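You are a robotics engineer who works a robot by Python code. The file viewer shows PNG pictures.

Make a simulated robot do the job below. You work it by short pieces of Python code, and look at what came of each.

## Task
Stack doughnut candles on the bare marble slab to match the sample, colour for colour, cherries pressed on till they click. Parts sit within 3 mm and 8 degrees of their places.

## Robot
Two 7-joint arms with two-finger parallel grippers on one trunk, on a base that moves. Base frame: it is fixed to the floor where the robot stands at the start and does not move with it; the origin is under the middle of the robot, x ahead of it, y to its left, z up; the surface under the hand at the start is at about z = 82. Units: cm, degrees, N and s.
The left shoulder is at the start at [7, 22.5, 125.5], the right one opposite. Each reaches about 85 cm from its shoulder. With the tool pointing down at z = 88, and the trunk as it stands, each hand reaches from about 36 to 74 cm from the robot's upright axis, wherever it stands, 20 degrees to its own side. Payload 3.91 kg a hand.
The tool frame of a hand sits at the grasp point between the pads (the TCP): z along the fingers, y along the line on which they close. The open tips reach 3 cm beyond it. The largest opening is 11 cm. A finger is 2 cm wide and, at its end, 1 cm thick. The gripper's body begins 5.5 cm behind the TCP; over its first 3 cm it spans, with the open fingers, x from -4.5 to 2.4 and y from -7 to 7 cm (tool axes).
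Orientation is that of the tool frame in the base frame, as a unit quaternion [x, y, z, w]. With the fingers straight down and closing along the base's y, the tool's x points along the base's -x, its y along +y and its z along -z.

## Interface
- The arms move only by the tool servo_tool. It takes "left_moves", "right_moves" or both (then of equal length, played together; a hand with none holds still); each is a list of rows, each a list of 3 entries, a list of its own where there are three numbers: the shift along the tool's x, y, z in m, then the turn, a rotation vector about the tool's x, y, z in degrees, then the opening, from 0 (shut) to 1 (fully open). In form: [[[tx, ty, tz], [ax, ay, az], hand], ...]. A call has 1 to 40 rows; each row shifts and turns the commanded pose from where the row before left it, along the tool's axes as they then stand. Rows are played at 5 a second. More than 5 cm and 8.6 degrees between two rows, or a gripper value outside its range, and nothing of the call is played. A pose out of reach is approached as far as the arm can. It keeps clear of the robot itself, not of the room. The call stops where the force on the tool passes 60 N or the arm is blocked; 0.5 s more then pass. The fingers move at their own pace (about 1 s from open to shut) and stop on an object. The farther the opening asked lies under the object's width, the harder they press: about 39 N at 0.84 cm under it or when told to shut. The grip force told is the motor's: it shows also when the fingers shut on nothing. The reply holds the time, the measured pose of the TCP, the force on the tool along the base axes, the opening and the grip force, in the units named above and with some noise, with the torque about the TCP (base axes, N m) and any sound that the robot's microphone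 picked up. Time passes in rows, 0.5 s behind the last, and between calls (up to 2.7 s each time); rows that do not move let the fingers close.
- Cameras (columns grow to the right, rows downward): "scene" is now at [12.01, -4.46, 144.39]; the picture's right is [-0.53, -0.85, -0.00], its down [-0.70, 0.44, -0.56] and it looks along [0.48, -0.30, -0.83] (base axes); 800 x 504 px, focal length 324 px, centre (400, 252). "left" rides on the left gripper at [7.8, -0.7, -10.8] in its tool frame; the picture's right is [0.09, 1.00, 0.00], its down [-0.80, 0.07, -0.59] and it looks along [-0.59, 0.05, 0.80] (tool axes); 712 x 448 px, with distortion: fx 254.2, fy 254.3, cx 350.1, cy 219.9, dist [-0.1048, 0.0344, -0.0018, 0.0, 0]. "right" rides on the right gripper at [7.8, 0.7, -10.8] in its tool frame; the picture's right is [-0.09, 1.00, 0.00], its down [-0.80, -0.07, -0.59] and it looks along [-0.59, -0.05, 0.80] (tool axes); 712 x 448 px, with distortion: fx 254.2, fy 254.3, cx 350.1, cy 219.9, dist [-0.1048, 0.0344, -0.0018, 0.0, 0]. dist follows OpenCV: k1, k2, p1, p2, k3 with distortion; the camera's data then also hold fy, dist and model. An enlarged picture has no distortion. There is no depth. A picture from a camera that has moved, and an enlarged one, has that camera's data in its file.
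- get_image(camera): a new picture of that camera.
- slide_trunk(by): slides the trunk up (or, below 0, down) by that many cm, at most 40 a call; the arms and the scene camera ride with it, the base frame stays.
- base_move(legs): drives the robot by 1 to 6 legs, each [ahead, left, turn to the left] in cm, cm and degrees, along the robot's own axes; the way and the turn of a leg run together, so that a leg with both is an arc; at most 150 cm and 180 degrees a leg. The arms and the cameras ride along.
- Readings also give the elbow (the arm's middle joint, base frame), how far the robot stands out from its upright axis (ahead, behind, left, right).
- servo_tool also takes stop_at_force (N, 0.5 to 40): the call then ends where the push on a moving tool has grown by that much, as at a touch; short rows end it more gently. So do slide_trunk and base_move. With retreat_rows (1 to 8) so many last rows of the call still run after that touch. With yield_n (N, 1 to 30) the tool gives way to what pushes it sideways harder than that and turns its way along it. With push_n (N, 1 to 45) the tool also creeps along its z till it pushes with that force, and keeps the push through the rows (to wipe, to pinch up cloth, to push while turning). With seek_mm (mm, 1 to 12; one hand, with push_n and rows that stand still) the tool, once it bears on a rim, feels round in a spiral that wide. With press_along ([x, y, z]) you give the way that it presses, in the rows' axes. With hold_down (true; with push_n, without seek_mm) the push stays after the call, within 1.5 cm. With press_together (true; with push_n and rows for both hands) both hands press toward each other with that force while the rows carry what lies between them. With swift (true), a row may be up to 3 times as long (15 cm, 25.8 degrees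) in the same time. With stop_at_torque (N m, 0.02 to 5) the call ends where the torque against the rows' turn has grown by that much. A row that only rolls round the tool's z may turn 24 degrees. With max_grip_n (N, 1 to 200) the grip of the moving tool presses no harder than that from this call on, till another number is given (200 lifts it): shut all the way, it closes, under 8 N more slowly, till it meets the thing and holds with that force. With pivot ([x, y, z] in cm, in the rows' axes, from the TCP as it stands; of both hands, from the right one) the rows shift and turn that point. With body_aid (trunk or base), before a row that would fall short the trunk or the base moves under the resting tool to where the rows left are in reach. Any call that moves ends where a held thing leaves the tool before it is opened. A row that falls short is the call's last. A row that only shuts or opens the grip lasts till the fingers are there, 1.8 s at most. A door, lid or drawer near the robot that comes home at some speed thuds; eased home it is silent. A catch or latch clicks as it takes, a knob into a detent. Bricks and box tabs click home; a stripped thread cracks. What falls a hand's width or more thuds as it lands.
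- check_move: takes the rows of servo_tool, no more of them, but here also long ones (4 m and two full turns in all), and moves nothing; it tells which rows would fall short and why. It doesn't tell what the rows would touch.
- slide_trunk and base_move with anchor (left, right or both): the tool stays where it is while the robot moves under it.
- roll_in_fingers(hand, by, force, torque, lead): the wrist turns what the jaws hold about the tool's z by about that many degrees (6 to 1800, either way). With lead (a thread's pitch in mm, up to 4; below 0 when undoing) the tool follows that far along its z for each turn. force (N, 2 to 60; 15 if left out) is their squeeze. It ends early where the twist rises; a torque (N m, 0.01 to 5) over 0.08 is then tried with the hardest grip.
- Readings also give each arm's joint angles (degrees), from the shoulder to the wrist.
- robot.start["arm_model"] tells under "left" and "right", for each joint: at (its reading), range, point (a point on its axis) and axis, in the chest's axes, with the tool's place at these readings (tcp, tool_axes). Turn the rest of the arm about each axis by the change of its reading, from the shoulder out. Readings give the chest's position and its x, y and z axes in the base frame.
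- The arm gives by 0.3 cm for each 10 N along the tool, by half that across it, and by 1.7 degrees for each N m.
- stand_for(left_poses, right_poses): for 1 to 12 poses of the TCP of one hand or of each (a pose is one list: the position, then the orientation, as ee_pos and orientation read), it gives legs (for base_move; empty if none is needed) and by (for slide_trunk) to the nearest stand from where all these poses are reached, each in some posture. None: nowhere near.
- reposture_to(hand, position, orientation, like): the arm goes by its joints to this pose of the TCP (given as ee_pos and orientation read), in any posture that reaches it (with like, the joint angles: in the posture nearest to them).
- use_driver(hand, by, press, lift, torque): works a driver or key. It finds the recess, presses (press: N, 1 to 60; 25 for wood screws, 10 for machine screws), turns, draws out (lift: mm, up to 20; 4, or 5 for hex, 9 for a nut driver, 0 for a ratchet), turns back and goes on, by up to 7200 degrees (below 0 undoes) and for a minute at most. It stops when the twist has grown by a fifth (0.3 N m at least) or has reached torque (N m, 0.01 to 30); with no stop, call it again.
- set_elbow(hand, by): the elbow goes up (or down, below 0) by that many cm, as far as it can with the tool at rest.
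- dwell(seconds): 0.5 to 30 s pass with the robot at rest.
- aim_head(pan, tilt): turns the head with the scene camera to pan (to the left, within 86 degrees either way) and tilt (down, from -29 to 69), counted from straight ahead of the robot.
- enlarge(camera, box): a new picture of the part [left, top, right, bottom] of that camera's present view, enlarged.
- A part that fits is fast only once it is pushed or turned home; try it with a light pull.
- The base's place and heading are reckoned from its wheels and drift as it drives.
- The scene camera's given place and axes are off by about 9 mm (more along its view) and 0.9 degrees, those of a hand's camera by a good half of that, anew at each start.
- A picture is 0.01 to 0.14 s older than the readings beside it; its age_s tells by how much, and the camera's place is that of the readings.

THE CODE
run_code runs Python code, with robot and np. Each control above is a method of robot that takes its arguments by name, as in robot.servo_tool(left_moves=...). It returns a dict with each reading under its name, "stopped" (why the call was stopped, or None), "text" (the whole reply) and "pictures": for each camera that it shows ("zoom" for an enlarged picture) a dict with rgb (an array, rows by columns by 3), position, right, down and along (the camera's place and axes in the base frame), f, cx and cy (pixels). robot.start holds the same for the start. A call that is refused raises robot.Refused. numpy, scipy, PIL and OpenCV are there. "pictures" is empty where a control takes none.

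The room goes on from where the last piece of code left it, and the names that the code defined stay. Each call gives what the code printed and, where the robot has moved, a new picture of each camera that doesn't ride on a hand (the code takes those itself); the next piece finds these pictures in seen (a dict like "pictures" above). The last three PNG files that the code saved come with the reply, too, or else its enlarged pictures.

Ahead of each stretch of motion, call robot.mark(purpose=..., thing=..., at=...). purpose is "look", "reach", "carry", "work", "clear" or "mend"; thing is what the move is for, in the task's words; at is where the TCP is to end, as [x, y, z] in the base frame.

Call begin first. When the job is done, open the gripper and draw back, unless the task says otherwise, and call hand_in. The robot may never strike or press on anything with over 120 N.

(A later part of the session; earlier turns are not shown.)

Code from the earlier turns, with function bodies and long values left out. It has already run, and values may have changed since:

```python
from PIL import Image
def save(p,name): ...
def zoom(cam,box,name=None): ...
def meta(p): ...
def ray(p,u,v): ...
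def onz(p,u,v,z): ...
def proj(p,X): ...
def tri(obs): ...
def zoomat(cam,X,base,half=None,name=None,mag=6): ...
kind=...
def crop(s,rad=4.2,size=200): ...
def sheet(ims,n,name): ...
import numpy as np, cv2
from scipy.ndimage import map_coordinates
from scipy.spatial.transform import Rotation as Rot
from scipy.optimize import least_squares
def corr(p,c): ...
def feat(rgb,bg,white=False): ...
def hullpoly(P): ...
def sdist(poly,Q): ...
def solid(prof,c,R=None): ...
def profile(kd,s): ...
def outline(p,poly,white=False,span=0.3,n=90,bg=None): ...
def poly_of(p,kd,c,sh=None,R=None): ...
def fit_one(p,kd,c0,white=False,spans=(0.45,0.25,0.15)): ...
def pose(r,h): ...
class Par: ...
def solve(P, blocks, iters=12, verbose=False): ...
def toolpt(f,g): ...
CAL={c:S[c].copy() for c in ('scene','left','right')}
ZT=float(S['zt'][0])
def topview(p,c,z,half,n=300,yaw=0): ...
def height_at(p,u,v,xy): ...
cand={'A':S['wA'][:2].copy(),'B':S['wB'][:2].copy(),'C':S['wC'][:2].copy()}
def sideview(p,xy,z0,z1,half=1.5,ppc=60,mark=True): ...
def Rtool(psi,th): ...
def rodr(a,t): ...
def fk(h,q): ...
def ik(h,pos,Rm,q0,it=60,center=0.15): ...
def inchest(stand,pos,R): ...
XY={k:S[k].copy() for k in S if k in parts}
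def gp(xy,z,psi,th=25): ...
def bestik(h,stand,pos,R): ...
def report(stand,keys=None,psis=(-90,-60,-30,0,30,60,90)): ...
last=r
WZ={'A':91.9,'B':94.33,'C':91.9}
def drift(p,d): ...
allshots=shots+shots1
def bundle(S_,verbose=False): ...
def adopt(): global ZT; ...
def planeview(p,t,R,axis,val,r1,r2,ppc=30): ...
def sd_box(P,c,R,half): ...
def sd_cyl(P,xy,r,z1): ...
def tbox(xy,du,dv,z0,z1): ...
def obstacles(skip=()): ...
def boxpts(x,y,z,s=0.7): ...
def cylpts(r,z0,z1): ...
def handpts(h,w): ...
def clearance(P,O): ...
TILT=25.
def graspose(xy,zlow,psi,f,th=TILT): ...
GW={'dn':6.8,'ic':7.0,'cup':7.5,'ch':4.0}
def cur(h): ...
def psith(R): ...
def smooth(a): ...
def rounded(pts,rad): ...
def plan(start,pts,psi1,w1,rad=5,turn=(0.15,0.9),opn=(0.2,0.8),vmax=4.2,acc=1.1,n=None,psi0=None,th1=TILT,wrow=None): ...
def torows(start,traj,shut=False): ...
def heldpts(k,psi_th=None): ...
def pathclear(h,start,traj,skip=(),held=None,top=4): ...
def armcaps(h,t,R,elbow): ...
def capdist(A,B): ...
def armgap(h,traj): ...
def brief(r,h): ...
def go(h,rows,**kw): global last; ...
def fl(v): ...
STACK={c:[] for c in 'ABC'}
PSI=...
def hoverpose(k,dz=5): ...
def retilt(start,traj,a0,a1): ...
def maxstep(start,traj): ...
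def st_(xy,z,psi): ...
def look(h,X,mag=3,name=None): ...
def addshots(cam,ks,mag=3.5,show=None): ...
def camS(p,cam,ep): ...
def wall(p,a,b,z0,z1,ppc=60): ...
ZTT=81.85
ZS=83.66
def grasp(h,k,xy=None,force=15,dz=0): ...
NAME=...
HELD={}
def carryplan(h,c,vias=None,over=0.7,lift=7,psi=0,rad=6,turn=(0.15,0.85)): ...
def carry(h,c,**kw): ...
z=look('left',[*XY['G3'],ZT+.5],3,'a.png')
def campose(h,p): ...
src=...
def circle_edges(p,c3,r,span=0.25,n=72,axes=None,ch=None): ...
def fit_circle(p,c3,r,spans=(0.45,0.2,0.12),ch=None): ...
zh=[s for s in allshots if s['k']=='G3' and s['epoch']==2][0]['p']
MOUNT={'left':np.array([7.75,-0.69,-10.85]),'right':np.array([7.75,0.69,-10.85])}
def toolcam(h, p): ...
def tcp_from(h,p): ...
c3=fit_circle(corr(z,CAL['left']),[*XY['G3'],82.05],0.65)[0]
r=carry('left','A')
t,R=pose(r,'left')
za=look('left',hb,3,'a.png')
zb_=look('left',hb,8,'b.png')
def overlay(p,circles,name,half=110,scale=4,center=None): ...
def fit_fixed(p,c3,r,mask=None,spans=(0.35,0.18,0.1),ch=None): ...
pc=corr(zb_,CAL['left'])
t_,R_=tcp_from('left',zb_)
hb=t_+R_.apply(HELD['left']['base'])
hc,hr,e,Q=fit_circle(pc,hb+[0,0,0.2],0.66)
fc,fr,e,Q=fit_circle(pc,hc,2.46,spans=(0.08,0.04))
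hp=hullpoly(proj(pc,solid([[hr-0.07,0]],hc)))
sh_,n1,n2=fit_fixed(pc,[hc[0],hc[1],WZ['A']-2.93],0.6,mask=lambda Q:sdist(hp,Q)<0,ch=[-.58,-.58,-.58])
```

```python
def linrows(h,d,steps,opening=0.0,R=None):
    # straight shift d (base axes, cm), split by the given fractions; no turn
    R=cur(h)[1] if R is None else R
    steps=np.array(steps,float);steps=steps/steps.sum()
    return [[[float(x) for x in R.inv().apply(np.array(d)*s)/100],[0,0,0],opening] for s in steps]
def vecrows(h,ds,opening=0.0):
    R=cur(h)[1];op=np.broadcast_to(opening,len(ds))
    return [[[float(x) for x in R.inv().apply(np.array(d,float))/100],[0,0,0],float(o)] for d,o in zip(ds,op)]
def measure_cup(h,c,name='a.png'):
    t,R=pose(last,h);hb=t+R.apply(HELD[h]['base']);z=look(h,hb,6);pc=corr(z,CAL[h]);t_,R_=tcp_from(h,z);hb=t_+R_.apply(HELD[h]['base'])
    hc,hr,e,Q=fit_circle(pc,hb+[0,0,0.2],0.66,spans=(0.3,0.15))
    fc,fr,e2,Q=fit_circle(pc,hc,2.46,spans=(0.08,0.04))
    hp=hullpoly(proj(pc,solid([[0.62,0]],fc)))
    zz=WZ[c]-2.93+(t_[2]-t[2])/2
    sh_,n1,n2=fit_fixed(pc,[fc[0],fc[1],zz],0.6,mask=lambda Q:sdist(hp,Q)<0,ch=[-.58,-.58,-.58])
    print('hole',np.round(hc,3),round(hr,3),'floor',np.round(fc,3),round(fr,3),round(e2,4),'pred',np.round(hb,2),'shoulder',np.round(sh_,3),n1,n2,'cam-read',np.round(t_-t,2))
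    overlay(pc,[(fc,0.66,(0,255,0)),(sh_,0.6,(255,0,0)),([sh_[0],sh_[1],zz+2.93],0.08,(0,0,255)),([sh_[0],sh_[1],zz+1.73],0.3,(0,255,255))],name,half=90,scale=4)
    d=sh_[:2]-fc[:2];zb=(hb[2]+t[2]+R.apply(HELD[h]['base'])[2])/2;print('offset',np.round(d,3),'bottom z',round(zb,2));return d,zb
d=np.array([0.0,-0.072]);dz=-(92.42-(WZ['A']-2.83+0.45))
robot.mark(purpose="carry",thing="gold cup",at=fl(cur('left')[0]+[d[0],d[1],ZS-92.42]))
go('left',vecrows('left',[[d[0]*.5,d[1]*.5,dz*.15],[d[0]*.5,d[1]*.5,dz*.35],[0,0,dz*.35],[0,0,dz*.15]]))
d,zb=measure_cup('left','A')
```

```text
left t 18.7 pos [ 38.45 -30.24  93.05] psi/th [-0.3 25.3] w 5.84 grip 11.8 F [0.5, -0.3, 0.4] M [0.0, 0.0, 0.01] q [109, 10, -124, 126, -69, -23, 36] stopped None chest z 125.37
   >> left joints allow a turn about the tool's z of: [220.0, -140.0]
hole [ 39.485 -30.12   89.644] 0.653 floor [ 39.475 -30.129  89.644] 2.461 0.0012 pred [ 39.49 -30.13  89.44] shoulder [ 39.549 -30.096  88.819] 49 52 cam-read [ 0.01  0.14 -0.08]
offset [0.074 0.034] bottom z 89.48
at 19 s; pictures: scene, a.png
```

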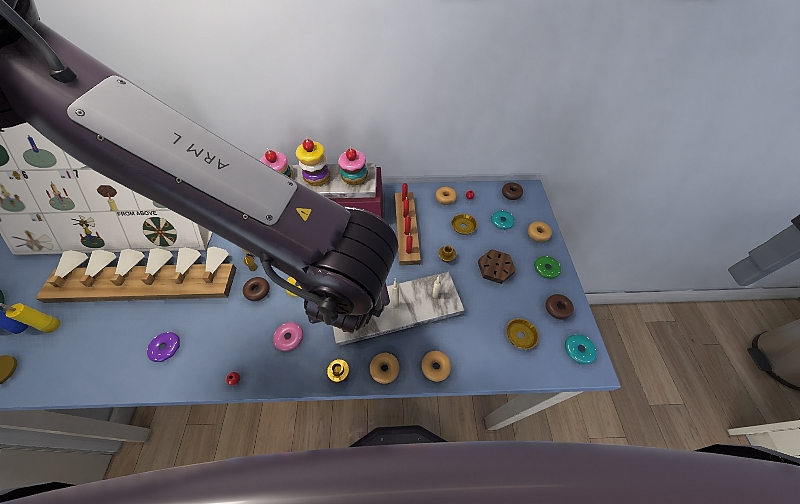

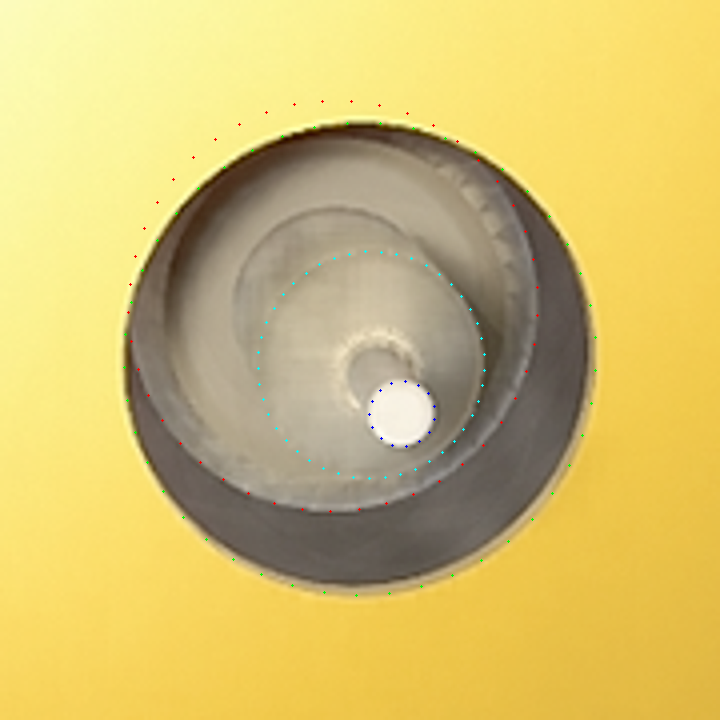

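```python
def downsteps(total,first=(0.25,0.35),fast=0.5,lastn=(0.3,0.2,0.15,0.12)):
    mid=total-sum(first)-sum(lastn)
    if mid<0:
        s=np.array(list(first)+list(lastn));return list(s*total/s.sum())
    n=int(np.ceil(mid/fast));return list(first)+[mid/n]*n+list(lastn)
def lower(h,d,total,F=5,**kw):
    s=downsteps(total,**kw);ds=[[0,0,-x] for x in s];ds[0][0],ds[0][1]=d[0]*.8,d[1]*.8;ds[1][0],ds[1][1]=d[0]*.2,d[1]*.2
    robot.mark(purpose="carry",thing=NAME[HELD[h]['k']],at=fl(cur(h)[0]+[d[0],d[1],-total]))
    r=go(h,vecrows(h,ds),stop_at_force=F);t,R=pose(r,h);print('bottom now',np.round(t+R.apply(HELD[h]['base']),2));return r
r=lower('left',d,zb-ZS+0.05)
t,R=pose(r,'left');za=look('left',t+R.apply(HELD['left']['base']),3,'a.png');print(tcp_from('left',za)[0])
```

```text
left t 22.6 pos [ 38.5  -30.09  87.25] psi/th [-0.3 25.3] w 5.84 grip 11.9 F [-0.1, -0.3, 2.7] M [-0.02, 0.0, -0.03] q [101, 7, -130, 120, -65, -30, 33] stopped stopped in row 16 (left hand): the force on the tool changed by as much as was asked; the commanded pose now lies on the row's line, as far along as the tool got chest z 125.37
   >> left joints allow a turn about the tool's z of: [220.0, -150.0]
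   >> stopped in row 16 (left hand): the force on the tool changed by as much as was asked; the commanded pose now lies on the row's line, as far along as the tool got
bottom now [ 39.54 -30.13  83.72]
[ 38.52387218 -29.97525957  87.44047514]
at 23 s; pictures: scene, a.png
```

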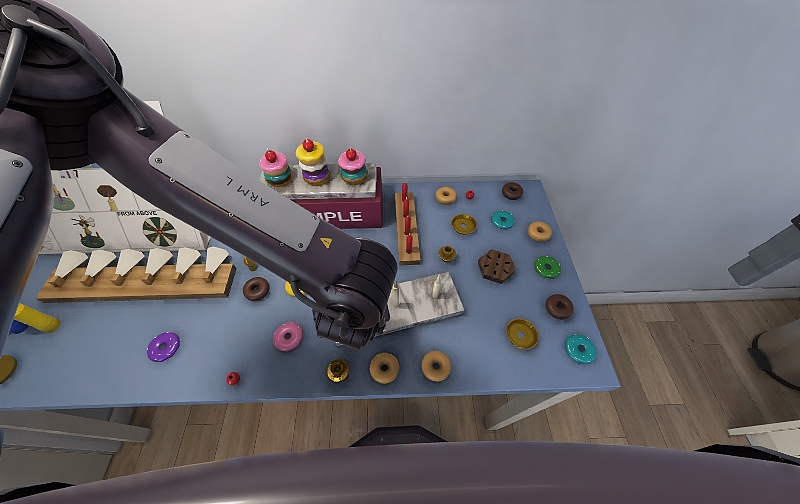

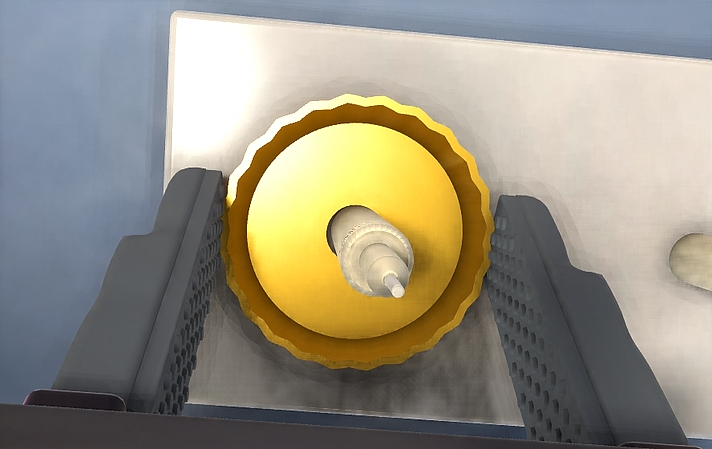

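```python
REL={'dn':6.2,'ic':6.5,'cup':6.8,'ch':3.4}
def leaveplan(h,c,nxt,vias=None,end=None,dz=5,rad=6,back=1.0,turn=(0.3,0.9),psi=None,w1=None,zlow=None):
    k=HELD[h]['k'];t,R,w=cur(h);w0=REL[kind[k]];s=(t,R,w0)
    p=hoverpose(nxt,dz) if end is None else np.array(end,float)
    ztop=(WZ[c]+1.2 if zlow is None else zlow)+3.12
    if vias is None:
        d=t[:2]-p[:2];d/=np.linalg.norm(d)
        vias=[[t[0]-back,t[1],ztop+1.0],[*(p[:2]+d*1.0),max(ztop-1,p[2]+3)]]
    tr=plan(s,list(vias)+[p],PSI[nxt] if psi is None else psi,GW[kind[nxt]] if w1 is None else w1,rad=rad,turn=turn,opn=(0.35,0.85))
    rows=[[[0,0,0],[0,0,0],w0/11]]+torows(s,tr)
    print('rows',len(rows),'clear',pathclear(h,s,tr,skip=(k,),top=5),'armgap',armgap(h,tr))
    ck=robot.check_move(**{h+'_moves':rows})['text'];print(ck)
    return rows,p,ck,tr
def seat(h,c):
    k=HELD[h]['k'];n=len(STACK[c]);kd=kind[k]
    return ZS+{'cup':0,'dn':0.25+2.45*((n-1)//2),'ic':0.25+2.45*((n-1)//2+1)-1.15,'ch':WZ[c]-2.83-ZS}[kd]
def leave(h,c,nxt,minclear=0.25,**kw):
    k=HELD[h]['k'];rows,p,ck,tr=leaveplan(h,c,nxt,**kw);assert ck=='every row is in reach'
    s=(cur(h)[0],cur(h)[1],REL[kind[k]]);assert pathclear(h,s,tr,skip=(k,))[0][1][0]>minclear
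    if nxt is None: robot.mark(purpose="clear",thing=NAME[k],at=fl(p))
    else: robot.mark(purpose="reach",thing=NAME[nxt],at=fl(p))
    zs_=seat(h,c);r=go(h,rows);STACK[c].append((k,zs_));HELD.pop(h);print('aim',np.round(p,2));return r
rows,p,ck,tr=leaveplan('left','A','C3')
print(np.round([x[0] for x in tr],1))
```

```text
rows 13 clear [('slab', (0.95, 0)), ('wickA', (1.25, 4)), ('blades', (1.4, 11)), ('neckA', (1.96, 4)), ('stemB', (2.49, 1))] armgap 26.1
every row is in reach
[[ 38.4 -30.1  87.8]
 [ 38.3 -30.1  89.3]
 [ 38.1 -30.1  91.8]
 [ 38.4 -29.1  95.2]
 [ 40.2 -26.1  96.6]
 [ 42.4 -22.9  96.3]
 [ 44.6 -19.7  95.9]
 [ 46.8 -16.5  95.5]
 [ 48.7 -13.8  94.2]
 [ 49.7 -12.4  92.4]
 [ 50.  -11.9  91. ]
 [ 50.1 -11.8  90.5]]
at 23 s; pictures: scene
```

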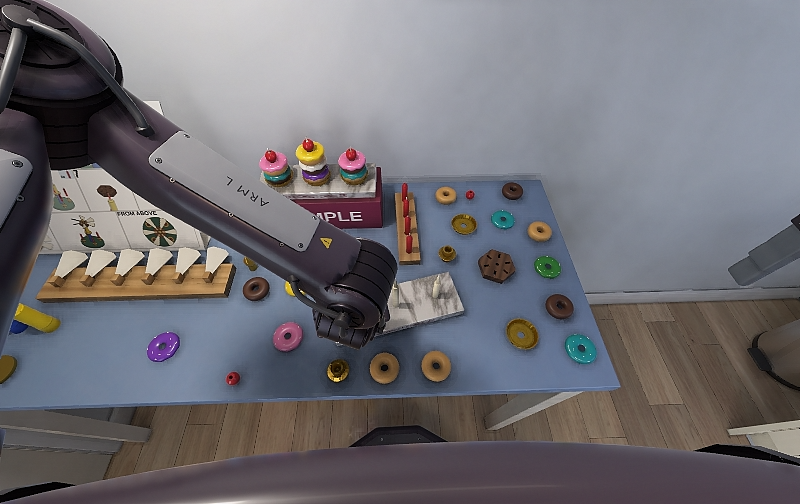

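```python
r=leave('left','A','C3',zlow=WZ['A']+1.7)
sr=cur('right')
pr_=hoverpose('G1');via=[pr_[0]+3,pr_[1]-3,101]
tr=retilt(sr,plan(sr,[via,pr_],360+PSI['G1'],GW['cup'],rad=12,turn=(0.0,0.97),psi0=167,n=38),0.5,1)
chain=tr[2::3]+[tr[-1]]
chain+=[st_(XY['G1'],82.2,20),st_(XY['G1']+[2,2],89,20),st_(cand['B'],96,0),st_(cand['B'],84,0),st_(cand['B'],96,0),st_(XY['G2'],94,0),st_(XY['G2'],82.2,0),st_(XY['G2'],94,0),st_(cand['C'],96,0),st_(cand['C'],84,0),st_(cand['C'],96,0),st_(XY['P1'],90,30),st_(XY['P1'],82.3,30),st_(cand['C'],96,0),st_(XY['T1'],88,20),st_(XY['T1'],82.2,20),st_(cand['A'],96,0),st_(cand['A'],85,0),st_(cand['A'],96,0),st_(XY['C2'],90,-13),st_(XY['C2'],82.3,-13)]
print(len(chain),robot.check_move(right_moves=torows(sr,chain))['text'])
```

```text
rows 13 clear [('slab', (0.96, 0)), ('blades', (1.4, 11)), ('wickA', (1.64, 4)), ('neckA', (2.37, 4)), ('stemB', (2.49, 2))] armgap 25.9
every row is in reach
left t 26.6 pos [ 50.01 -11.64  90.58] psi/th [ 9.7 24.7] w 6.81 grip 0.0 F [1.1, 0.5, 1.2] M [-0.02, -0.01, -0.01] q [102, 58, -126, 121, -60, -32, -11] stopped None chest z 125.15
   >> left joints allow a turn about the tool's z of: [170.0, -190.0]
aim [ 50.07 -11.79  90.48]
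34 right hand would fall short: row 25 (row 25: joint 4, 5 at its end (1 is at the shoulder); short by 2.0 cm and 4.0 degrees; another posture of the arm reaches the last pose; with body_aid the robot looks for a place from which the rows are in reach)
at 27 s; pictures: scene
```

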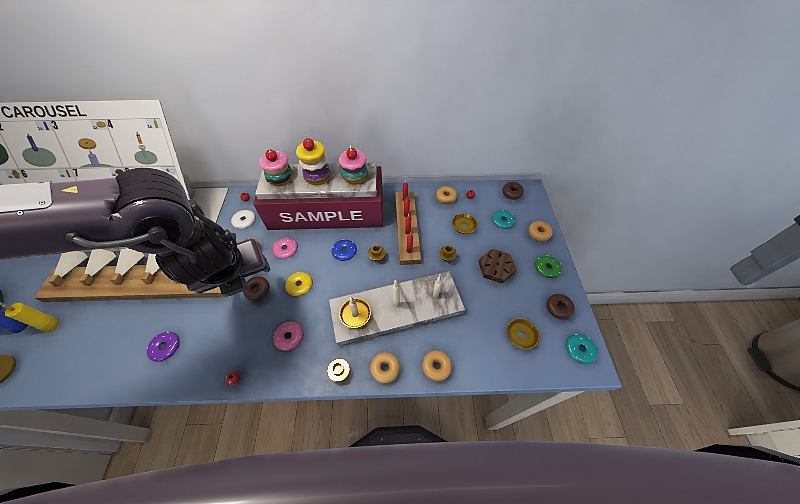

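```python
rr=torows(sr,tr);ck=robot.check_move(right_moves=rr)['text'];print(ck);assert ck=='every row is in reach'
robot.mark(purpose="reach",thing="gold cup",at=fl(pr_));go('right',rr);print(pr_)
def locate(h,k,name='a.png'):
    kd=kind[k];z=look(h,[*XY[k],ZT+.7],3.5 if kd!='ch' else 6);pc=corr(z,CAL[h]);t_,R_=tcp_from(h,z);t,R=pose(last,h)
    if kd=='cup':
        c=fit_circle(pc,[*XY[k],82.05],0.66,spans=(0.7,0.4,0.15))[0];c,rr_,e,Q=fit_circle(pc,c,2.46,spans=(0.08,0.04));info=(round(rr_,3),round(e,4));c[2]=ZT
    else:
        c,Q,res=fit_one(pc,kd,[*XY[k],ZT],k=='W',spans=(0.3,0.15,0.08) if kd!='ch' else (0.5,0.3,0.15));info=(len(Q),round(np.median(res),2),round(np.median(abs(res)),2))
    im=z['rgb'].astype('uint8').copy();cv2.polylines(im,[poly_of(pc,kd,c).astype(np.int32)],True,(0,255,0),1);Image.fromarray(im).save(name)
    xy=c[:2]-(t_-t)[:2]   # in the frame of the tool's reading, from which rows are reckoned
    print(k,'seen',np.round(c[:2],2),'map',np.round(XY[k],2),'cam-read',np.round(t_-t,2),info)
    return xy
xy=locate('right','G1')
addshots('right',['T1','C1','P1'],3.5,'b.png')
```

```text
every row is in reach
right t 35.0 pos [ 27.12 -59.94  90.32] psi/th [19.9 25.1] w 7.6 grip 0.0 F [-0.4, 0.4, -0.3] M [0.01, 0.02, 0.0] q [-32, 114, -12, 140, -16, -22, -84] stopped None chest z 125.57
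   >> right joints allow a turn about the tool's z of: [260.0, -100.0]
[ 27.29516518 -59.89367678  90.2803458 ]
G1 seen [ 28.21 -59.66] map [ 28.23 -59.55] cam-read [ 0.14 -0.01 -0.08] (np.float64(2.432), 0.0031)
right T1 [-0.04 -0.05] 12 -0.2 0.5
right C1 [-0.04 -0.03] 83 -0.6 0.6
right P1 [-0.02 -0.28] 90 -0.7 0.7
at 35 s; pictures: scene, a.png, b.png
```

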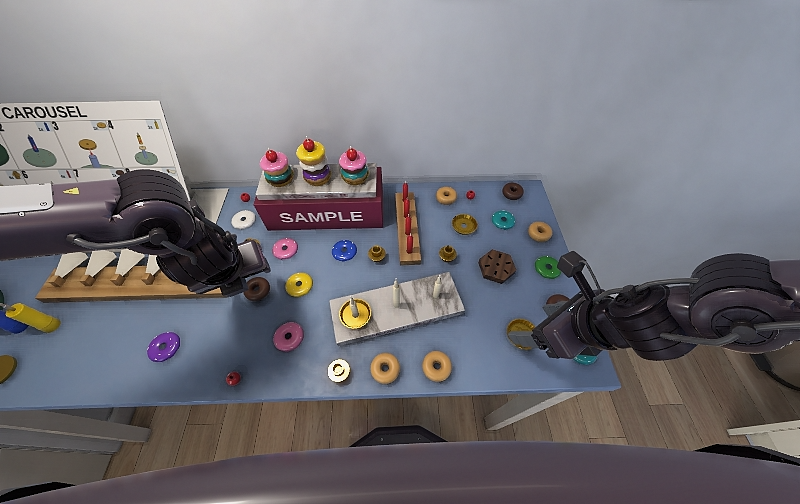

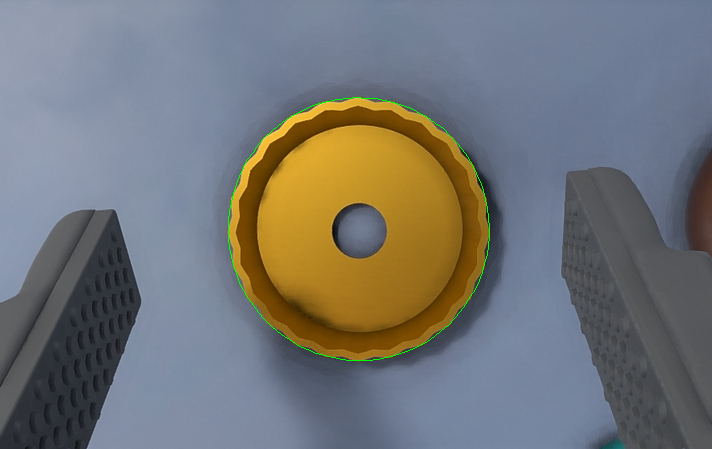

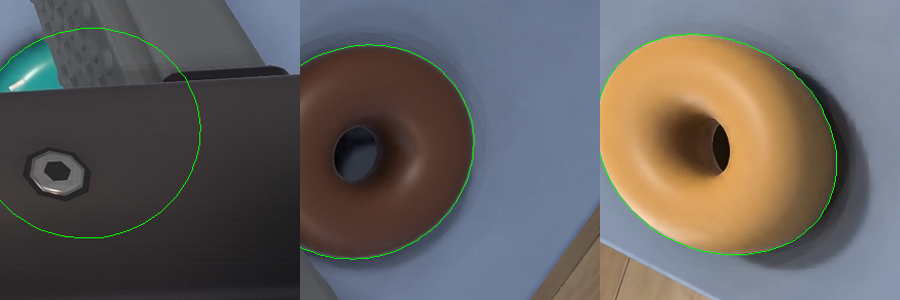

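```python
r=grasp('right','G1',xy,dz=-0.1)
z=look('right',[*XY['G1'],ZT+.5],3,'b.png');pc=corr(z,CAL['right']);t_,R_=tcp_from('right',z)
c3=fit_circle(pc,[*XY['G1'],82.05],0.66)[0];c3,rr_,e,Q=fit_circle(pc,c3,2.45,spans=(0.08,0.04));print(c3,rr_,e,t_)
def depthfix(pc,c3,rmeas,rtrue):
    o=np.array(pc['position']);return o+(np.array(c3)-o)*rtrue/rmeas
c3=depthfix(pc,c3,rr_,2.458);print(c3)
HELD['right']['base']=R_.inv().apply(c3-[0,0,0.2]-t_);print(HELD)
assert 5.6<r['right_width']<6.1
s=cur('right')[0]
rows,p,ck=carryplan('right','B',vias=[s+[1.5,1.5,8],[36,-44.5,99.5]])
```

```text
clear [('C1', (2.18, 5)), ('T1', (3.64, 5)), ('slab', (8.6, 5)), ('rrack', (22.3, 3))]
right t 38.2 pos [ 27.07 -59.81  85.13] psi/th [19.9 24.9] w 5.84 grip 15.0 F [0.8, -0.4, 2.0] M [-0.02, -0.05, 0.01] q [-56, 110, 3, 133, -12, -26, -92] stopped None chest z 125.57
   >> right joints allow a turn about the tool's z of: [270.0, -90.0]
aim [ 27.14 -59.99  85.07]
[ 28.09002242 -59.47241863  82.05      ] 2.4330565408481886 0.0027552706414348815 [ 27.16496089 -59.82576894  85.17648977]
[ 28.07349109 -59.46713251  81.89073536]
{'right': {'k': 'G1', 'base': array([-0.58194215, -0.02263448,  3.57286468]), 'up': array([ 0.42056672, -0.00145543, -0.90726045])}}
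rows 12 clear [('wickB', (1.04, 10)), ('neckB', (1.86, 10)), ('wickC', (3.1, 7)), ('C1', (3.32, 0))] armgap 13.2
right hand would fall short: row 9, 10, 11, 12 (row 9: joint 1, 2 at its end (1 is at the shoulder); short by 3.5 cm and 2.0 degrees; another posture of the arm reaches the last pose; with body_aid the robot looks for a place from which the rows are in reach)
at 38 s; pictures: scene, b.png
```

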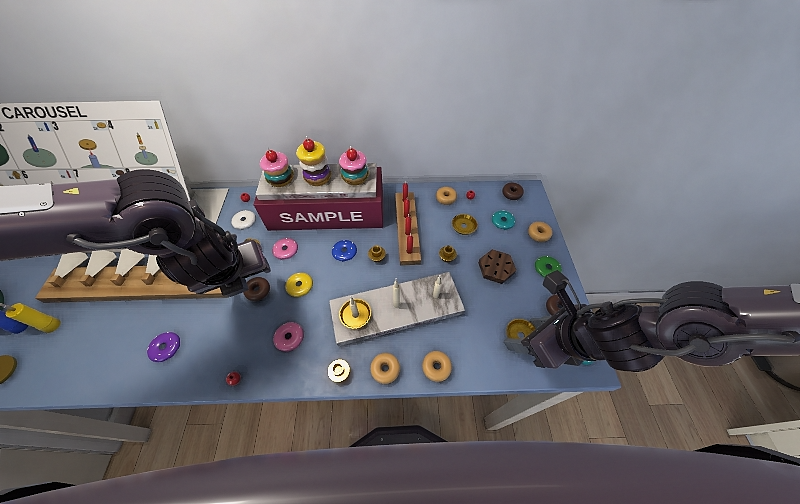

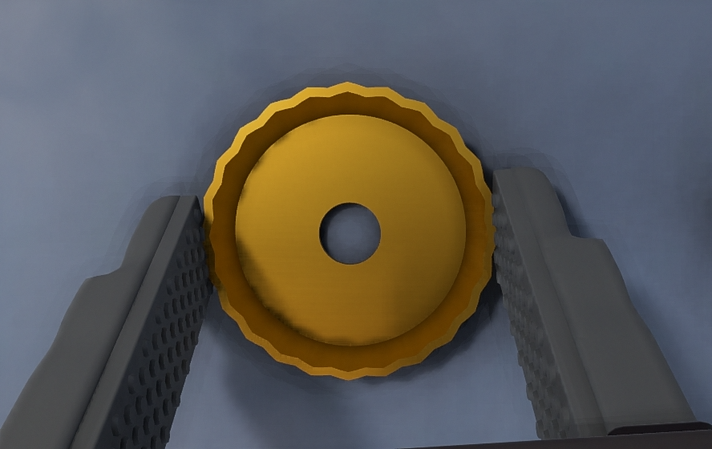

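```python
H=HELD['right'];s=cur('right');Rb=Rtool(0,TILT);pB=np.array([*cand['B'],WZ['B']+0.7])-Rb.apply(H['base'])
for vias in ([s[0]+[2,2,7],[35,-45,99]],[s[0]+[0,2,6],[31,-48,97],[35,-41,99.5]],[s[0]+[2,0,6],[38,-56,96],[39,-45,99.5]],[s[0]+[0,0,4],[28,-45,93],[33,-39,99.5]]):
  for vm in (4.2,2):
    tr=plan(s,list(vias)+[pB],0,s[2],rad=6,vmax=vm,acc=vm/4)
    print(len(tr),robot.check_move(right_moves=torows(s,tr,True))['text'][:140])
def chest_of(r):
    return np.array(r['chest position']),np.array(r['chest axes']).T
cp,Rc=chest_of(last)
def toch(p,R): return Rc.T@(p-cp),Rc.T@R.as_matrix()
q0=np.array(last['right_joint angles']);pf,Rf,_,_=fk('right',q0);print(cp+Rc@pf,s[0])
ql,e,m,pt=ik('right',*toch(s[0]+[1.5,1.5,6],s[1]),q0,center=0.0);print('lifted',np.round(ql),e,m)
for seed in ([110,14,-112,121,-67,-17,3],[80,30,-100,120,-70,-40,-15]):
  for dz in (0,2,4):
    qb,e,m,pt=ik('right',*toch(pB+[0,0,dz],Rb),seed,center=0.1);print(np.round(qb),round(e,2),round(m))
for u in np.linspace(0,1,11):
    q=ql+(qb-ql)*u;p,R,_,pt=fk('right',q);print(round(u,1),np.round(cp+Rc@p,1),np.round(Rc@R[:,2],2),np.round(cp+Rc@pt[3]))
```

```text
12 right hand would fall short: row 8, 9, 10, 11 (row 8: joint 1, 2 at its end (1 is at the shoulder); short by 0.6 cm and 1.0 degrees; another
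20 right hand would fall short: row 14, 15, 16, 17, 18, 19 (row 14: joint 1, 2 at its end (1 is at the shoulder); short by 0.6 cm and 1.0 degre
12 right hand would fall short: row 5, 6, 7, 8 (row 5: joint 1, 4 at its end (1 is at the shoulder); short by 2.0 cm and 2.0 degrees; another p
20 right hand would fall short: row 8, 9, 10, 11, 12, 13, 14 (row 8: joint 1, 4 at its end (1 is at the shoulder); short by 2.1 cm and 2.0 degr
13 right hand would fall short: row 10, 11, 12, 13 (row 10: joint 1, 2 at its end (1 is at the shoulder); short by 3.4 cm and 2.0 degrees; anot
21 right hand would fall short: row 16, 17, 18, 19, 20 (row 16: joint 1, 2 at its end (1 is at the shoulder); short by 1.5 cm and 1.0 degrees; 
12 right hand would fall short: row 5, 6, 7, 8 (row 5: joint 1, 4 at its end (1 is at the shoulder); short by 2.0 cm and 2.0 degrees; another p
21 right hand would fall short: row 8, 9, 10, 11, 12, 13, 14, 15 (row 8: joint 1, 4 at its end (1 is at the shoulder); short by 1.5 cm and 1.0 
[ 26.82610576 -59.64514527  85.46660032] [ 27.07 -59.81  85.13]
lifted [-40. 111.   3. 140. -25. -23. -79.] 5.7587008803686e-05 4.455359372774154
[ 110.   15. -113.  124.  -67.  -19.    4.] 0.0 17
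[ 114.   16. -112.  126.  -67.  -15.    6.] 0.0 17
[ 117.   16. -111.  127.  -67.  -11.    6.] 0.0 17
[ 108.   16. -112.  124.  -68.  -19.    4.] 0.0 16
[ 112.   16. -111.  125.  -68.  -15.    5.] 0.0 16
[ 116.   16. -110.  126.  -68.  -12.    6.] 0.0 16
0.0 [ 28.6 -58.3  91.1] [ 0.39  0.14 -0.91] [  5. -81. 133.]
0.1 [ 30.  -60.5  92.3] [ 0.45  0.13 -0.88] [  0. -82. 130.]
0.2 [ 31.8 -59.5  93.1] [ 0.5   0.19 -0.85] [ -2. -82. 126.]
0.3 [ 34.1 -55.8  94.3] [ 0.53  0.3  -0.8 ] [ -2. -81. 121.]
0.4 [ 36.4 -50.3  96.2] [ 0.52  0.42 -0.74] [  1. -81. 117.]
0.5 [ 37.8 -43.9  98.8] [ 0.48  0.54 -0.69] [  6. -80. 115.]
0.6 [ 37.8 -37.8 101.2] [ 0.4   0.61 -0.69] [ 13. -78. 115.]
0.7 [ 36.7 -33.4 102.6] [ 0.31  0.6  -0.74] [ 19. -76. 118.]
0.8 [ 35.7 -31.7 102.5] [ 0.27  0.49 -0.83] [ 24. -73. 123.]
0.9 [ 36.1 -33.3 101.8] [ 0.31  0.28 -0.91] [ 27. -69. 130.]
1.0 [ 38.6 -38.2 102.4] [ 0.42  0.   -0.91] [ 27. -64. 138.]
at 38 s; pictures: scene
```

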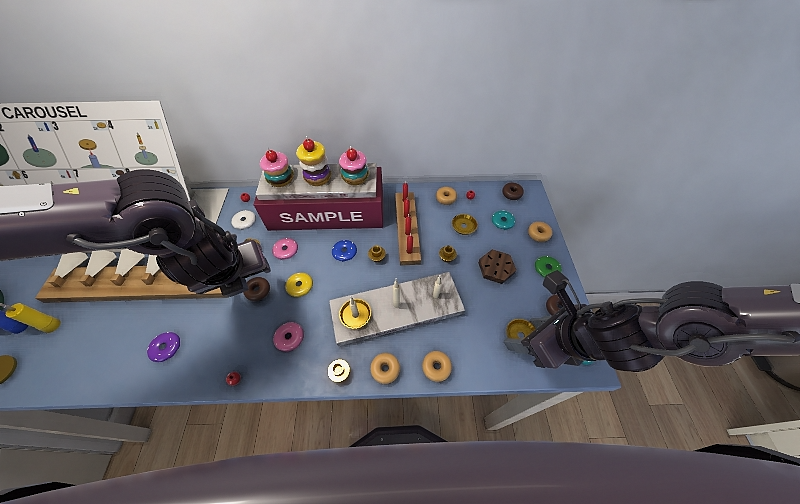

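```python
s=cur('right');pl_=s[0]+[4.5,2,10.5]
tr=plan(s,[s[0]+[0,0,5],pl_],15,s[2],rad=4);rows=torows(s,tr,True)
ck=robot.check_move(right_moves=rows)['text'];print(ck,pathclear('right',s,tr,held='G1'));assert ck=='every row is in reach'
robot.mark(purpose="carry",thing="gold cup",at=fl(pB));go('right',rows)
cp,Rc=chest_of(last);ql=np.array(last['right_joint angles']);pe=pB+[0,0,1.5]
qb,e,m,pt=ik('right',*toch(pe,Rb),[110,14,-112,121,-67,-17,3],center=0.1);print(np.round(qb),e,m)
trj=[]
for u in np.linspace(0,1,21):
    p,R,_,pt=fk('right',ql+(qb-ql)*u);trj.append((cp+Rc@p,Rot.from_matrix(Rc@R),5.84))
print(np.round([x[0] for x in trj[::2]],1));pc_=pathclear('right',trj[0],trj[1:],held='G1');print(pc_,armgap('right',trj))
if pc_[0][1][0]>1.8:
    last=robot.reposture_to(hand='right',position=fl(pe),orientation=[float(x) for x in Rb.as_quat()],like=fl(qb));brief(last,'right');print(pe)
    d,zb=measure_cup('right','B')
```

```text
every row is in reach [('C1', (3.28, 0)), ('T1', (4.17, 0)), ('slab', (8.18, 2)), ('rrack', (18.32, 6))]
right t 39.9 pos [ 31.49 -57.88  95.77] psi/th [15.1 25.1] w 5.84 grip 14.7 F [-0.2, -0.1, -0.3] M [-0.03, 0.0, 0.01] q [-35, 120, 11, 142, -32, -19, -60] stopped None chest z 125.57
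   >> right joints allow a turn about the tool's z of: [230.0, -120.0]
[ 113.   15. -112.  126.  -67.  -16.    6.] 8.005178318433289e-06 16.99757073868176
[[ 31.4 -57.7  95.9]
 [ 32.4 -61.5  97. ]
 [ 33.4 -61.8  97.2]
 [ 35.  -59.   97.4]
 [ 37.  -53.8  98. ]
 [ 38.4 -47.1  99.5]
 [ 38.6 -40.5 101.1]
 [ 37.5 -35.2 101.9]
 [ 36.2 -32.6 101.3]
 [ 36.3 -33.6 100.1]
 [ 38.6 -38.2  99.9]]
[('wickB', (1.74, 18)), ('neckB', (2.57, 18)), ('wickC', (3.36, 9)), ('neckC', (4.15, 9))] 10.5
at 40 s; pictures: scene
```

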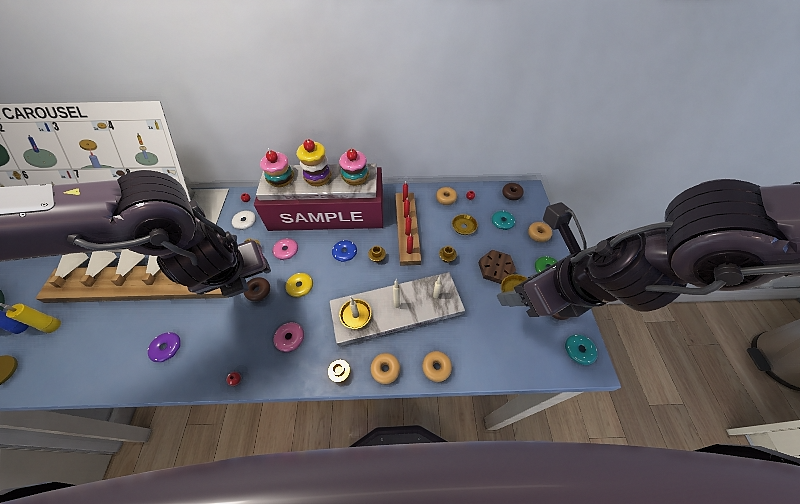

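```python
pe=pB+[0,0,2.5]
qb,e,m,pt=ik('right',*toch(pe,Rb),[110,14,-112,121,-67,-17,3],center=0.1)
robot.mark(purpose="carry",thing="gold cup",at=fl(pe))
last=robot.reposture_to(hand='right',position=fl(pe),orientation=[float(x) for x in Rb.as_quat()],like=fl(qb));brief(last,'right');print(pe)
d,zb=measure_cup('right','B')
t,R=pose(last,'right');za=look('right',t+R.apply(HELD['right']['base']),3,'b.png')
```

```text
Traceback (most recent call last):
  File "code42", line 5, in <module>
    last=robot.reposture_to(hand='right',position=fl(pe),orientation=[float(x) for x in Rb.as_quat()],like=fl(qb));brief(last,'right');print(pe)
Refused: it found no way there; nothing moved
at 40 s; pictures: scene
```

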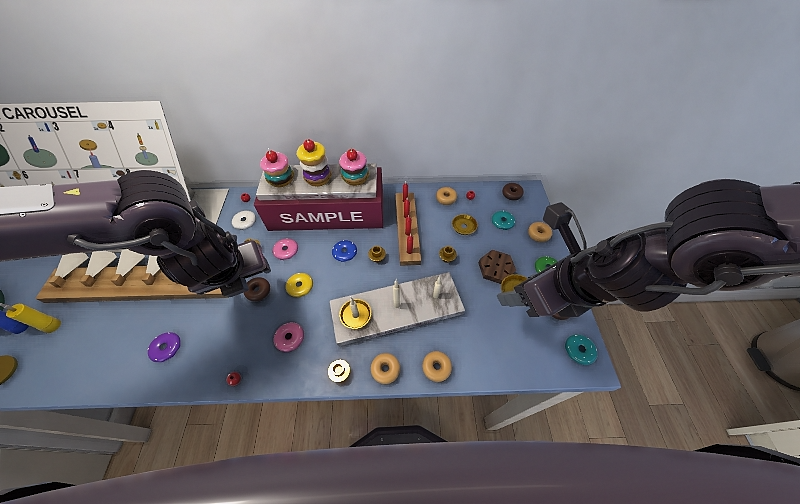

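```python
s=cur('right');print(last['right_elbow'],last['right_joint angles'])
for vias in ([[35,-46,99.5]],[[33,-50,98.5],[35,-41,99.8]],[[31,-48,97],[35,-41,99.5]],[[38,-56,98],[39,-45,99.8]],[[45,-54,98],[44,-42,99.8]],[[30,-45,93],[33,-39,99.5]],[[34,-46,104]]):
  for vm in (2,1):
    tr=plan(s,list(vias)+[pB],0,s[2],rad=6,vmax=vm,acc=vm/3)
    if len(tr)<=40: print(vias,len(tr),robot.check_move(right_moves=torows(s,tr,True))['text'][:170])
```

```text
[6.85, -79.66, 136.82] [-35.0, 119.5, 10.6, 141.8, -32.3, -18.7, -60.1]
[[35, -46, 99.5]] 14 right hand would fall short: row 9, 10, 11, 12, 13 (row 9: joint 1, 2 at its end (1 is at the shoulder); short by 0.7 cm and 1.0 degrees; another posture of the arm reach
[[35, -46, 99.5]] 25 right hand would fall short: row 17, 18, 19, 20, 21, 22, 23, 24 (row 17: joint 1, 2 at its end (1 is at the shoulder); short by 1.1 cm and 1.0 degrees; another posture of
[[33, -50, 98.5], [35, -41, 99.8]] 15 right hand would fall short: row 10, 11, 12, 13, 14 (row 10: joint 1, 2 at its end (1 is at the shoulder); short by 1.8 cm and 2.0 degrees; another posture of the arm rea
[[33, -50, 98.5], [35, -41, 99.8]] 26 right hand would fall short: row 17, 18, 19, 20, 21, 22, 23, 24, 26 (row 17: joint 1, 2 at its end (1 is at the shoulder); short by 0.9 cm and 1.0 degrees; another postur
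[[31, -48, 97], [35, -41, 99.5]] 15 right hand would fall short: row 6, 10, 11, 12, 13, 14 (row 6: joint 1, 4 at its end (1 is at the shoulder); short by 2.0 cm and 2.0 degrees; another posture of the arm r
[[31, -48, 97], [35, -41, 99.5]] 26 right hand would fall short: row 8, 9, 18, 19, 20, 21, 22, 23, 24, 26 (row 8: joint 1, 4 at its end (1 is at the shoulder); short by 1.0 cm and 1.0 degrees; another postu
[[38, -56, 98], [39, -45, 99.8]] 15 right hand would fall short: row 10, 11, 12, 13, 14 (row 10: joint 1, 2 at its end (1 is at the shoulder); short by 0.5 cm and 0.0 degrees; another posture of the arm rea
[[38, -56, 98], [39, -45, 99.8]] 27 right hand would fall short: row 19, 20, 21, 22, 23, 24, 25, 26 (row 19: joint 1, 2 at its end (1 is at the shoulder); short by 0.8 cm and 1.0 degrees; another posture of
[[45, -54, 98], [44, -42, 99.8]] 19 right hand would fall short: row 12, 13, 14, 15, 16, 17, 19 (row 12: joint 1, 2 at its end (1 is at the shoulder); short by 0.6 cm and 0.0 degrees; another posture of the
[[45, -54, 98], [44, -42, 99.8]] 34 right hand would fall short: row 22, 23, 24, 25, 26, 27, 28, 29, 30, 32 (row 22: joint 1, 2 at its end (1 is at the shoulder); short by 0.7 cm and 1.0 degrees; another po
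[[30, -45, 93], [33, -39, 99.5]] 16 right hand would fall short: row 8, 9, 10, 11, 12, 13, 14, 16 (row 8: joint 1, 2, 4 at its end (1 is at the shoulder); short by 1.1 cm and 1.0 degrees; another posture of
[[30, -45, 93], [33, -39, 99.5]] 29 right hand would fall short: row 14, 15, 16, 17, 18, 19, 20, 21, 22, 23, 24, 25, 27 (row 14: joint 1, 2, 4 at its end (1 is at the shoulder); short by 0.7 cm and 1.0 degr
[[34, -46, 104]] 16 right hand would fall short: row 11, 12, 13, 14, 15 (row 11: joint 1, 2 at its end (1 is at the shoulder); short by 1.3 cm and 1.0 degrees; another posture of the arm rea
[[34, -46, 104]] 28 right hand would fall short: row 19, 20, 21, 22, 23, 24, 25, 26, 28 (row 19: joint 1, 2 at its end (1 is at the shoulder); short by 0.5 cm and 0.0 degrees; another postur
at 40 s; pictures: scene
```

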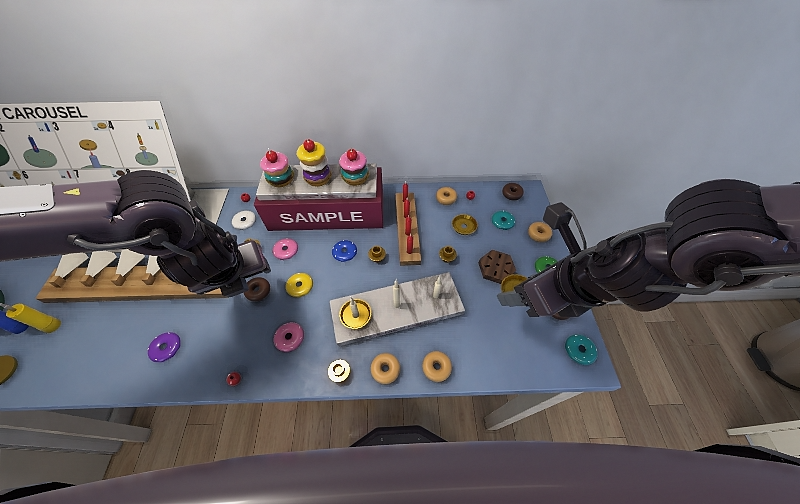

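```python
ql=np.array(last['right_joint angles']);cp,Rc=chest_of(last);up=HELD['right']['up']
def family(h,p,R,seedlist):
    out=[]
    for sd in seedlist:
        q,e,m,pt=ik(h,*toch(p,R),sd,center=0.0)
        if e<0.05 and m>4 and all(np.abs(q-o).max()>8 for o in out): out.append(q)
    return out
sl_=[[a,b,c,120,-60,-30,-30] for a,b,c in [(20,40,-50),(40,50,-70),(60,50,-90),(80,50,-100),(100,40,-110),(110,15,-112),(70,70,-80),(90,70,-90),(40,70,-50),(20,70,-30)]]
cands=[]
for pe_,psi in [(pB+[0,0,2.5],0),(pB+[0,0,6],0),(np.array([38,-45,102]),0),(np.array([38,-45,102]),15),(np.array([36,-52,100]),15),(np.array([40,-54,100]),10),(np.array([33,-56,97]),15)]:
    for q in family('right',pe_,Rtool(psi,TILT),sl_):
        trj=[]
        for u in np.linspace(0,1,13):
            p,R,_,pt=fk('right',ql+(q-ql)*u);trj.append((cp+Rc@p,Rot.from_matrix(Rc@R),5.84))
        tip=max(np.degrees(np.arccos(R.apply(up)[2])) for p,R,w in trj);zmin=min(p[2] for p,R,w in trj)
        cl=pathclear('right',trj[0],trj[1:],held='G1',top=1)
        cands.append((pe_,psi,q));print(len(cands)-1,np.round(pe_,1),psi,np.round(q).astype(int),'tip',round(tip),'zmin',round(zmin,1),'ymax',round(max(p[1] for p,R,w in trj),1),cl)
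```

```text
0 [ 38.6 -38.2 100.9] 0 [ 102   19 -101  125  -79  -19    3] tip 37 zmin 95.9 ymax -35.9 [('wickB', (1.65, 8))]
1 [ 38.6 -38.2 104.4] 0 [ 112   19 -102  127  -76  -11    5] tip 41 zmin 95.9 ymax -34.7 [('wickB', (5.74, 7))]
2 [ 38 -45 102] 0 [ 105   35 -103  132  -76  -18   -7] tip 31 zmin 95.9 ymax -42.3 [('wickC', (4.04, 7))]
3 [ 38 -45 102] 15 [ 94  44 -92 133 -76 -19 -30] tip 22 zmin 95.9 ymax -44.5 [('wickC', (5.04, 8))]
4 [ 38 -45 102] 15 [ 106   42 -104  133  -68  -16  -28] tip 27 zmin 95.9 ymax -43.1 [('wickB', (4.88, 10))]
5 [ 36 -52 100] 15 [ 79  62 -81 136 -75 -22 -48] tip 11 zmin 95.9 ymax -52.0 [('wickC', (5.78, 10))]
6 [ 36 -52 100] 15 [ 92  62 -96 137 -69 -20 -46] tip 14 zmin 95.9 ymax -51.8 [('wickC', (5.71, 9))]
7 [ 36 -52 100] 15 [ 106   61 -111  137  -62  -18  -45] tip 18 zmin 95.9 ymax -50.6 [('wickC', (5.19, 9))]
8 [ 36 -52 100] 15 [ 115   58 -121  138  -57  -17  -43] tip 21 zmin 95.9 ymax -49.1 [('wickC', (5.02, 9))]
9 [ 40 -54 100] 10 [ 79  60 -81 128 -75 -22 -49] tip 11 zmin 95.9 ymax -54.0 [('wickC', (6.25, 10))]
10 [ 40 -54 100] 10 [ 92  60 -96 129 -68 -19 -47] tip 15 zmin 95.9 ymax -53.8 [('wickC', (5.76, 10))]
11 [ 40 -54 100] 10 [ 106   58 -111  129  -62  -16  -45] tip 19 zmin 95.9 ymax -52.5 [('wickC', (5.15, 9))]
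12 [ 40 -54 100] 10 [ 114   56 -121  130  -57  -15  -43] tip 22 zmin 95.9 ymax -50.8 [('wickC', (4.8, 9))]
13 [ 33 -56  97] 15 [ 35  70 -41 139 -76 -27 -64] tip 3 zmin 95.9 ymax -56.0 [('slab', (10.26, 11))]
14 [ 33 -56  97] 15 [ 54  75 -63 139 -69 -25 -62] tip 3 zmin 95.9 ymax -56.0 [('slab', (10.26, 11))]
15 [ 33 -56  97] 15 [ 74  76 -84 139 -64 -24 -61] tip 5 zmin 95.9 ymax -56.0 [('slab', (10.26, 11))]
16 [ 33 -56  97] 15 [  88   76 -100  140  -61  -23  -60] tip 7 zmin 95.9 ymax -56.0 [('slab', (10.26, 11))]
17 [ 33 -56  97] 15 [ 104   74 -117  140  -57  -22  -59] tip 11 zmin 95.9 ymax -55.4 [('slab', (10.26, 11))]
18 [ 33 -56  97] 15 [ 44  73 -52 139 -72 -26 -63] tip 3 zmin 95.9 ymax -56.0 [('slab', (10.26, 11))]
at 40 s; pictures: none, as the robot has not moved
```

```python
done=False
for i in (5,15,14):
    pe,psi,q=cands[i]
    try:
        robot.mark(purpose="carry",thing="gold cup",at=fl(pB))
        last=robot.reposture_to(hand='right',position=fl(pe),orientation=[float(x) for x in Rtool(psi,TILT).as_quat()],like=fl(q));brief(last,'right');done=True;break
    except robot.Refused as e: print(i,e)
if done:
    rows,p,ck=carryplan('right','B',vias=[[37.5,-43,99.8]],turn=(0,0.9))
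```

```text
right t 44.6 pos [ 36.08 -51.88  99.97] psi/th [14.7 24.7] w 5.84 grip 14.1 F [0.4, -0.3, -0.4] M [0.01, -0.01, 0.0] q [-44, 133, 37, 139, -43, -12, -37] stopped None chest z 125.23
rows 7 clear [('wickB', (1.09, 5)), ('neckB', (1.91, 6)), ('stemB', (3.69, 6)), ('wickC', (4.53, 4))] armgap 13.3
right hand would fall short: row 4, 5, 6, 7 (row 4: joint 1, 2 at its end (1 is at the shoulder); short by 1.5 cm and 2.0 degrees; another posture of the arm reaches the last pose; with body_aid the robot looks for a place from which the rows are in reach)
at 45 s; pictures: scene
```

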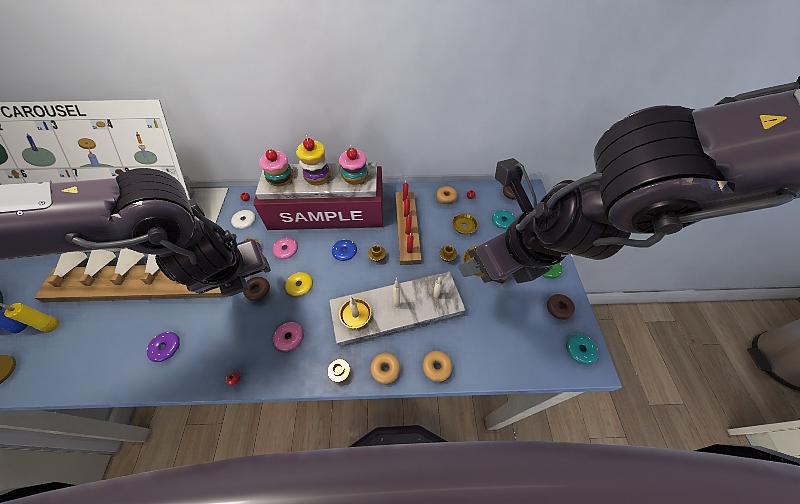

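```python
print(last['text'])
s=cur('right');H=HELD['right']
for psi in (0,8):
    R=Rtool(psi,TILT);pC=np.array([*cand['C'],WZ['C']+0.7])-R.apply(H['base'])
    tr=plan(s,[pC+[-0.2,-0.5,2],pC],psi,s[2],rad=3,turn=(0,0.9))
    tr2=tr+[(pC-[0,0,x],R,5.8) for x in np.arange(0.5,9,0.5)]+[(pC-[0,0,x],R,5.8) for x in (6,3,0,-2)]
    print(psi,robot.check_move(right_moves=torows(s,tr2,True))['text'])
```

```text
clock: 44.6
left_ee_pos: [50.0, -11.63, 90.56]
left_orientation: [0.973, 0.084, 0.213, -0.015]
left_force: [-0.2, -0.2, -0.3]
left_moment: [0.02, 0.01, -0.03]
left_width: 6.81
left_gripper_force: 0.2
left_joint angles: [102.3, 58.3, -126.1, 121.0, -59.9, -31.7, -10.3]
left_elbow: [34.07, 12.14, 127.73]
right_ee_pos: [36.08, -51.88, 99.97]
right_orientation: [0.969, 0.125, 0.212, -0.027]
right_force: [0.4, -0.3, -0.4]
right_moment: [0.01, -0.01, 0.0]
right_width: 5.84
right_gripper_force: 14.1
right_joint angles: [-44.3, 133.4, 36.9, 139.1, -42.6, -12.2, -37.4]
right_elbow: [13.88, -76.13, 139.59]
trunk travel left (down, up): [-75.0, 19.0]
robot x, y, heading: [0.31, -28.7, -12.4]
stands out: [48.7, 26.5, 54.9, 51.2]
chest position: [0.67, -28.67, 125.23]
chest axes: [[0.9765, -0.2154, -0.0035], [0.2154, 0.9765, -0.0003], [0.0035, -0.0005, 1.0]]
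head pan, tilt: [-2.1, 56.1]
0 right hand would fall short: row 5, 7, 9, 11, 13, 15, 17, 19, 21, 23 (row 5: joint 1, 2 at its end (1 is at the shoulder); short by 0.7 cm and 1.0 degrees; another posture of the arm reaches the last pose; with body_aid the robot looks for a place from which the rows are in reach)
8 right hand would fall short: row 10, 12, 14, 16, 18, 20, 22 (row 10: joint 1, 2 at its end (1 is at the shoulder); short by 0.6 cm and 0.0 degrees; another posture of the arm reaches the last pose; with body_aid the robot looks for a place from which the rows are in reach)
at 45 s; pictures: scene
```

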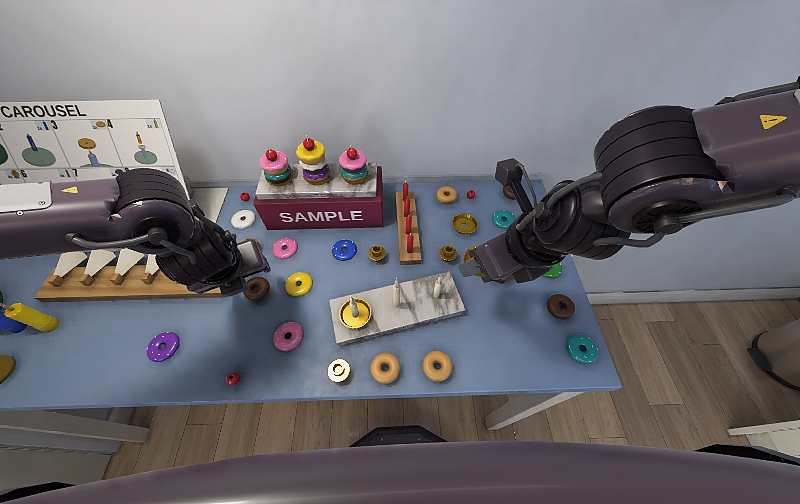

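```python
ql=np.array(last['right_joint angles']);cp,Rc=chest_of(last)
sl2=sl_+[[-50,135,45,130,-45,-10,-10],[-60,140,70,125,-50,-10,10],[-30,140,20,130,-30,0,0],[140,30,-135,125,-45,-10,0],[130,25,-125,125,-55,-10,0]]
cands=[]
for pe_,psi in [(pB+[0,0,3],0),(pB+[0,0,6],0),(pB+[0,-4,4],0),(pB+[3,-3,4],0)]:
    for q in family('right',pe_,Rtool(psi,TILT),sl2):
        trj=[]
        for u in np.linspace(0,1,13):
            p,R,_,pt=fk('right',ql+(q-ql)*u);trj.append((cp+Rc@p,Rot.from_matrix(Rc@R),5.84))
        tip=max(np.degrees(np.arccos(R.apply(up)[2])) for p,R,w in trj);zmin=min(p[2] for p,R,w in trj)
        cl=pathclear('right',trj[0],trj[1:],held='G1',top=1)
        cands.append((pe_,psi,q));print(len(cands)-1,np.round(pe_,1),psi,np.round(q).astype(int),'tip',round(tip),'zmin',round(zmin,1),'y',round(min(p[1] for p,R,w in trj),1),round(max(p[1] for p,R,w in trj),1),cl)
```

```text
0 [ 38.6 -38.2 101.4] 0 [ 103   20 -100  125  -79  -18    3] tip 38 zmin 100.2 y -67.0 -36.4 [('wickB', (3.38, 10))]
1 [ 38.6 -38.2 101.4] 0 [ 132    8 -124  128  -50   -6   12] tip 58 zmin 100.2 y -63.8 -27.6 [('wickB', (3.84, 11))]
2 [ 38.6 -38.2 104.4] 0 [ 112   20 -101  127  -76  -11    4] tip 42 zmin 100.2 y -66.2 -35.6 [('slab', (13.51, 0))]
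3 [ 38.6 -38.2 104.4] 0 [ 136   10 -122  129  -51   -1   11] tip 58 zmin 100.2 y -63.6 -28.2 [('slab', (13.6, 0))]
4 [ 38.6 -42.2 102.4] 0 [ 105   29 -101  129  -78  -17   -3] tip 34 zmin 100.2 y -66.8 -40.4 [('wickB', (6.08, 9))]
5 [ 38.6 -42.2 102.4] 0 [ 135   16 -128  132  -48   -6    5] tip 54 zmin 100.2 y -63.9 -31.2 [('slab', (13.55, 0))]
6 [ 41.6 -41.2 102.4] 0 [ 104   26 -101  122  -77  -16   -7] tip 35 zmin 100.2 y -67.7 -39.7 [('wickB', (4.88, 10))]
7 [ 41.6 -41.2 102.4] 0 [ 133   14 -128  125  -47   -4    3] tip 54 zmin 100.2 y -64.6 -30.6 [('slab', (13.55, 0))]
at 45 s; pictures: none, as the robot has not moved
```

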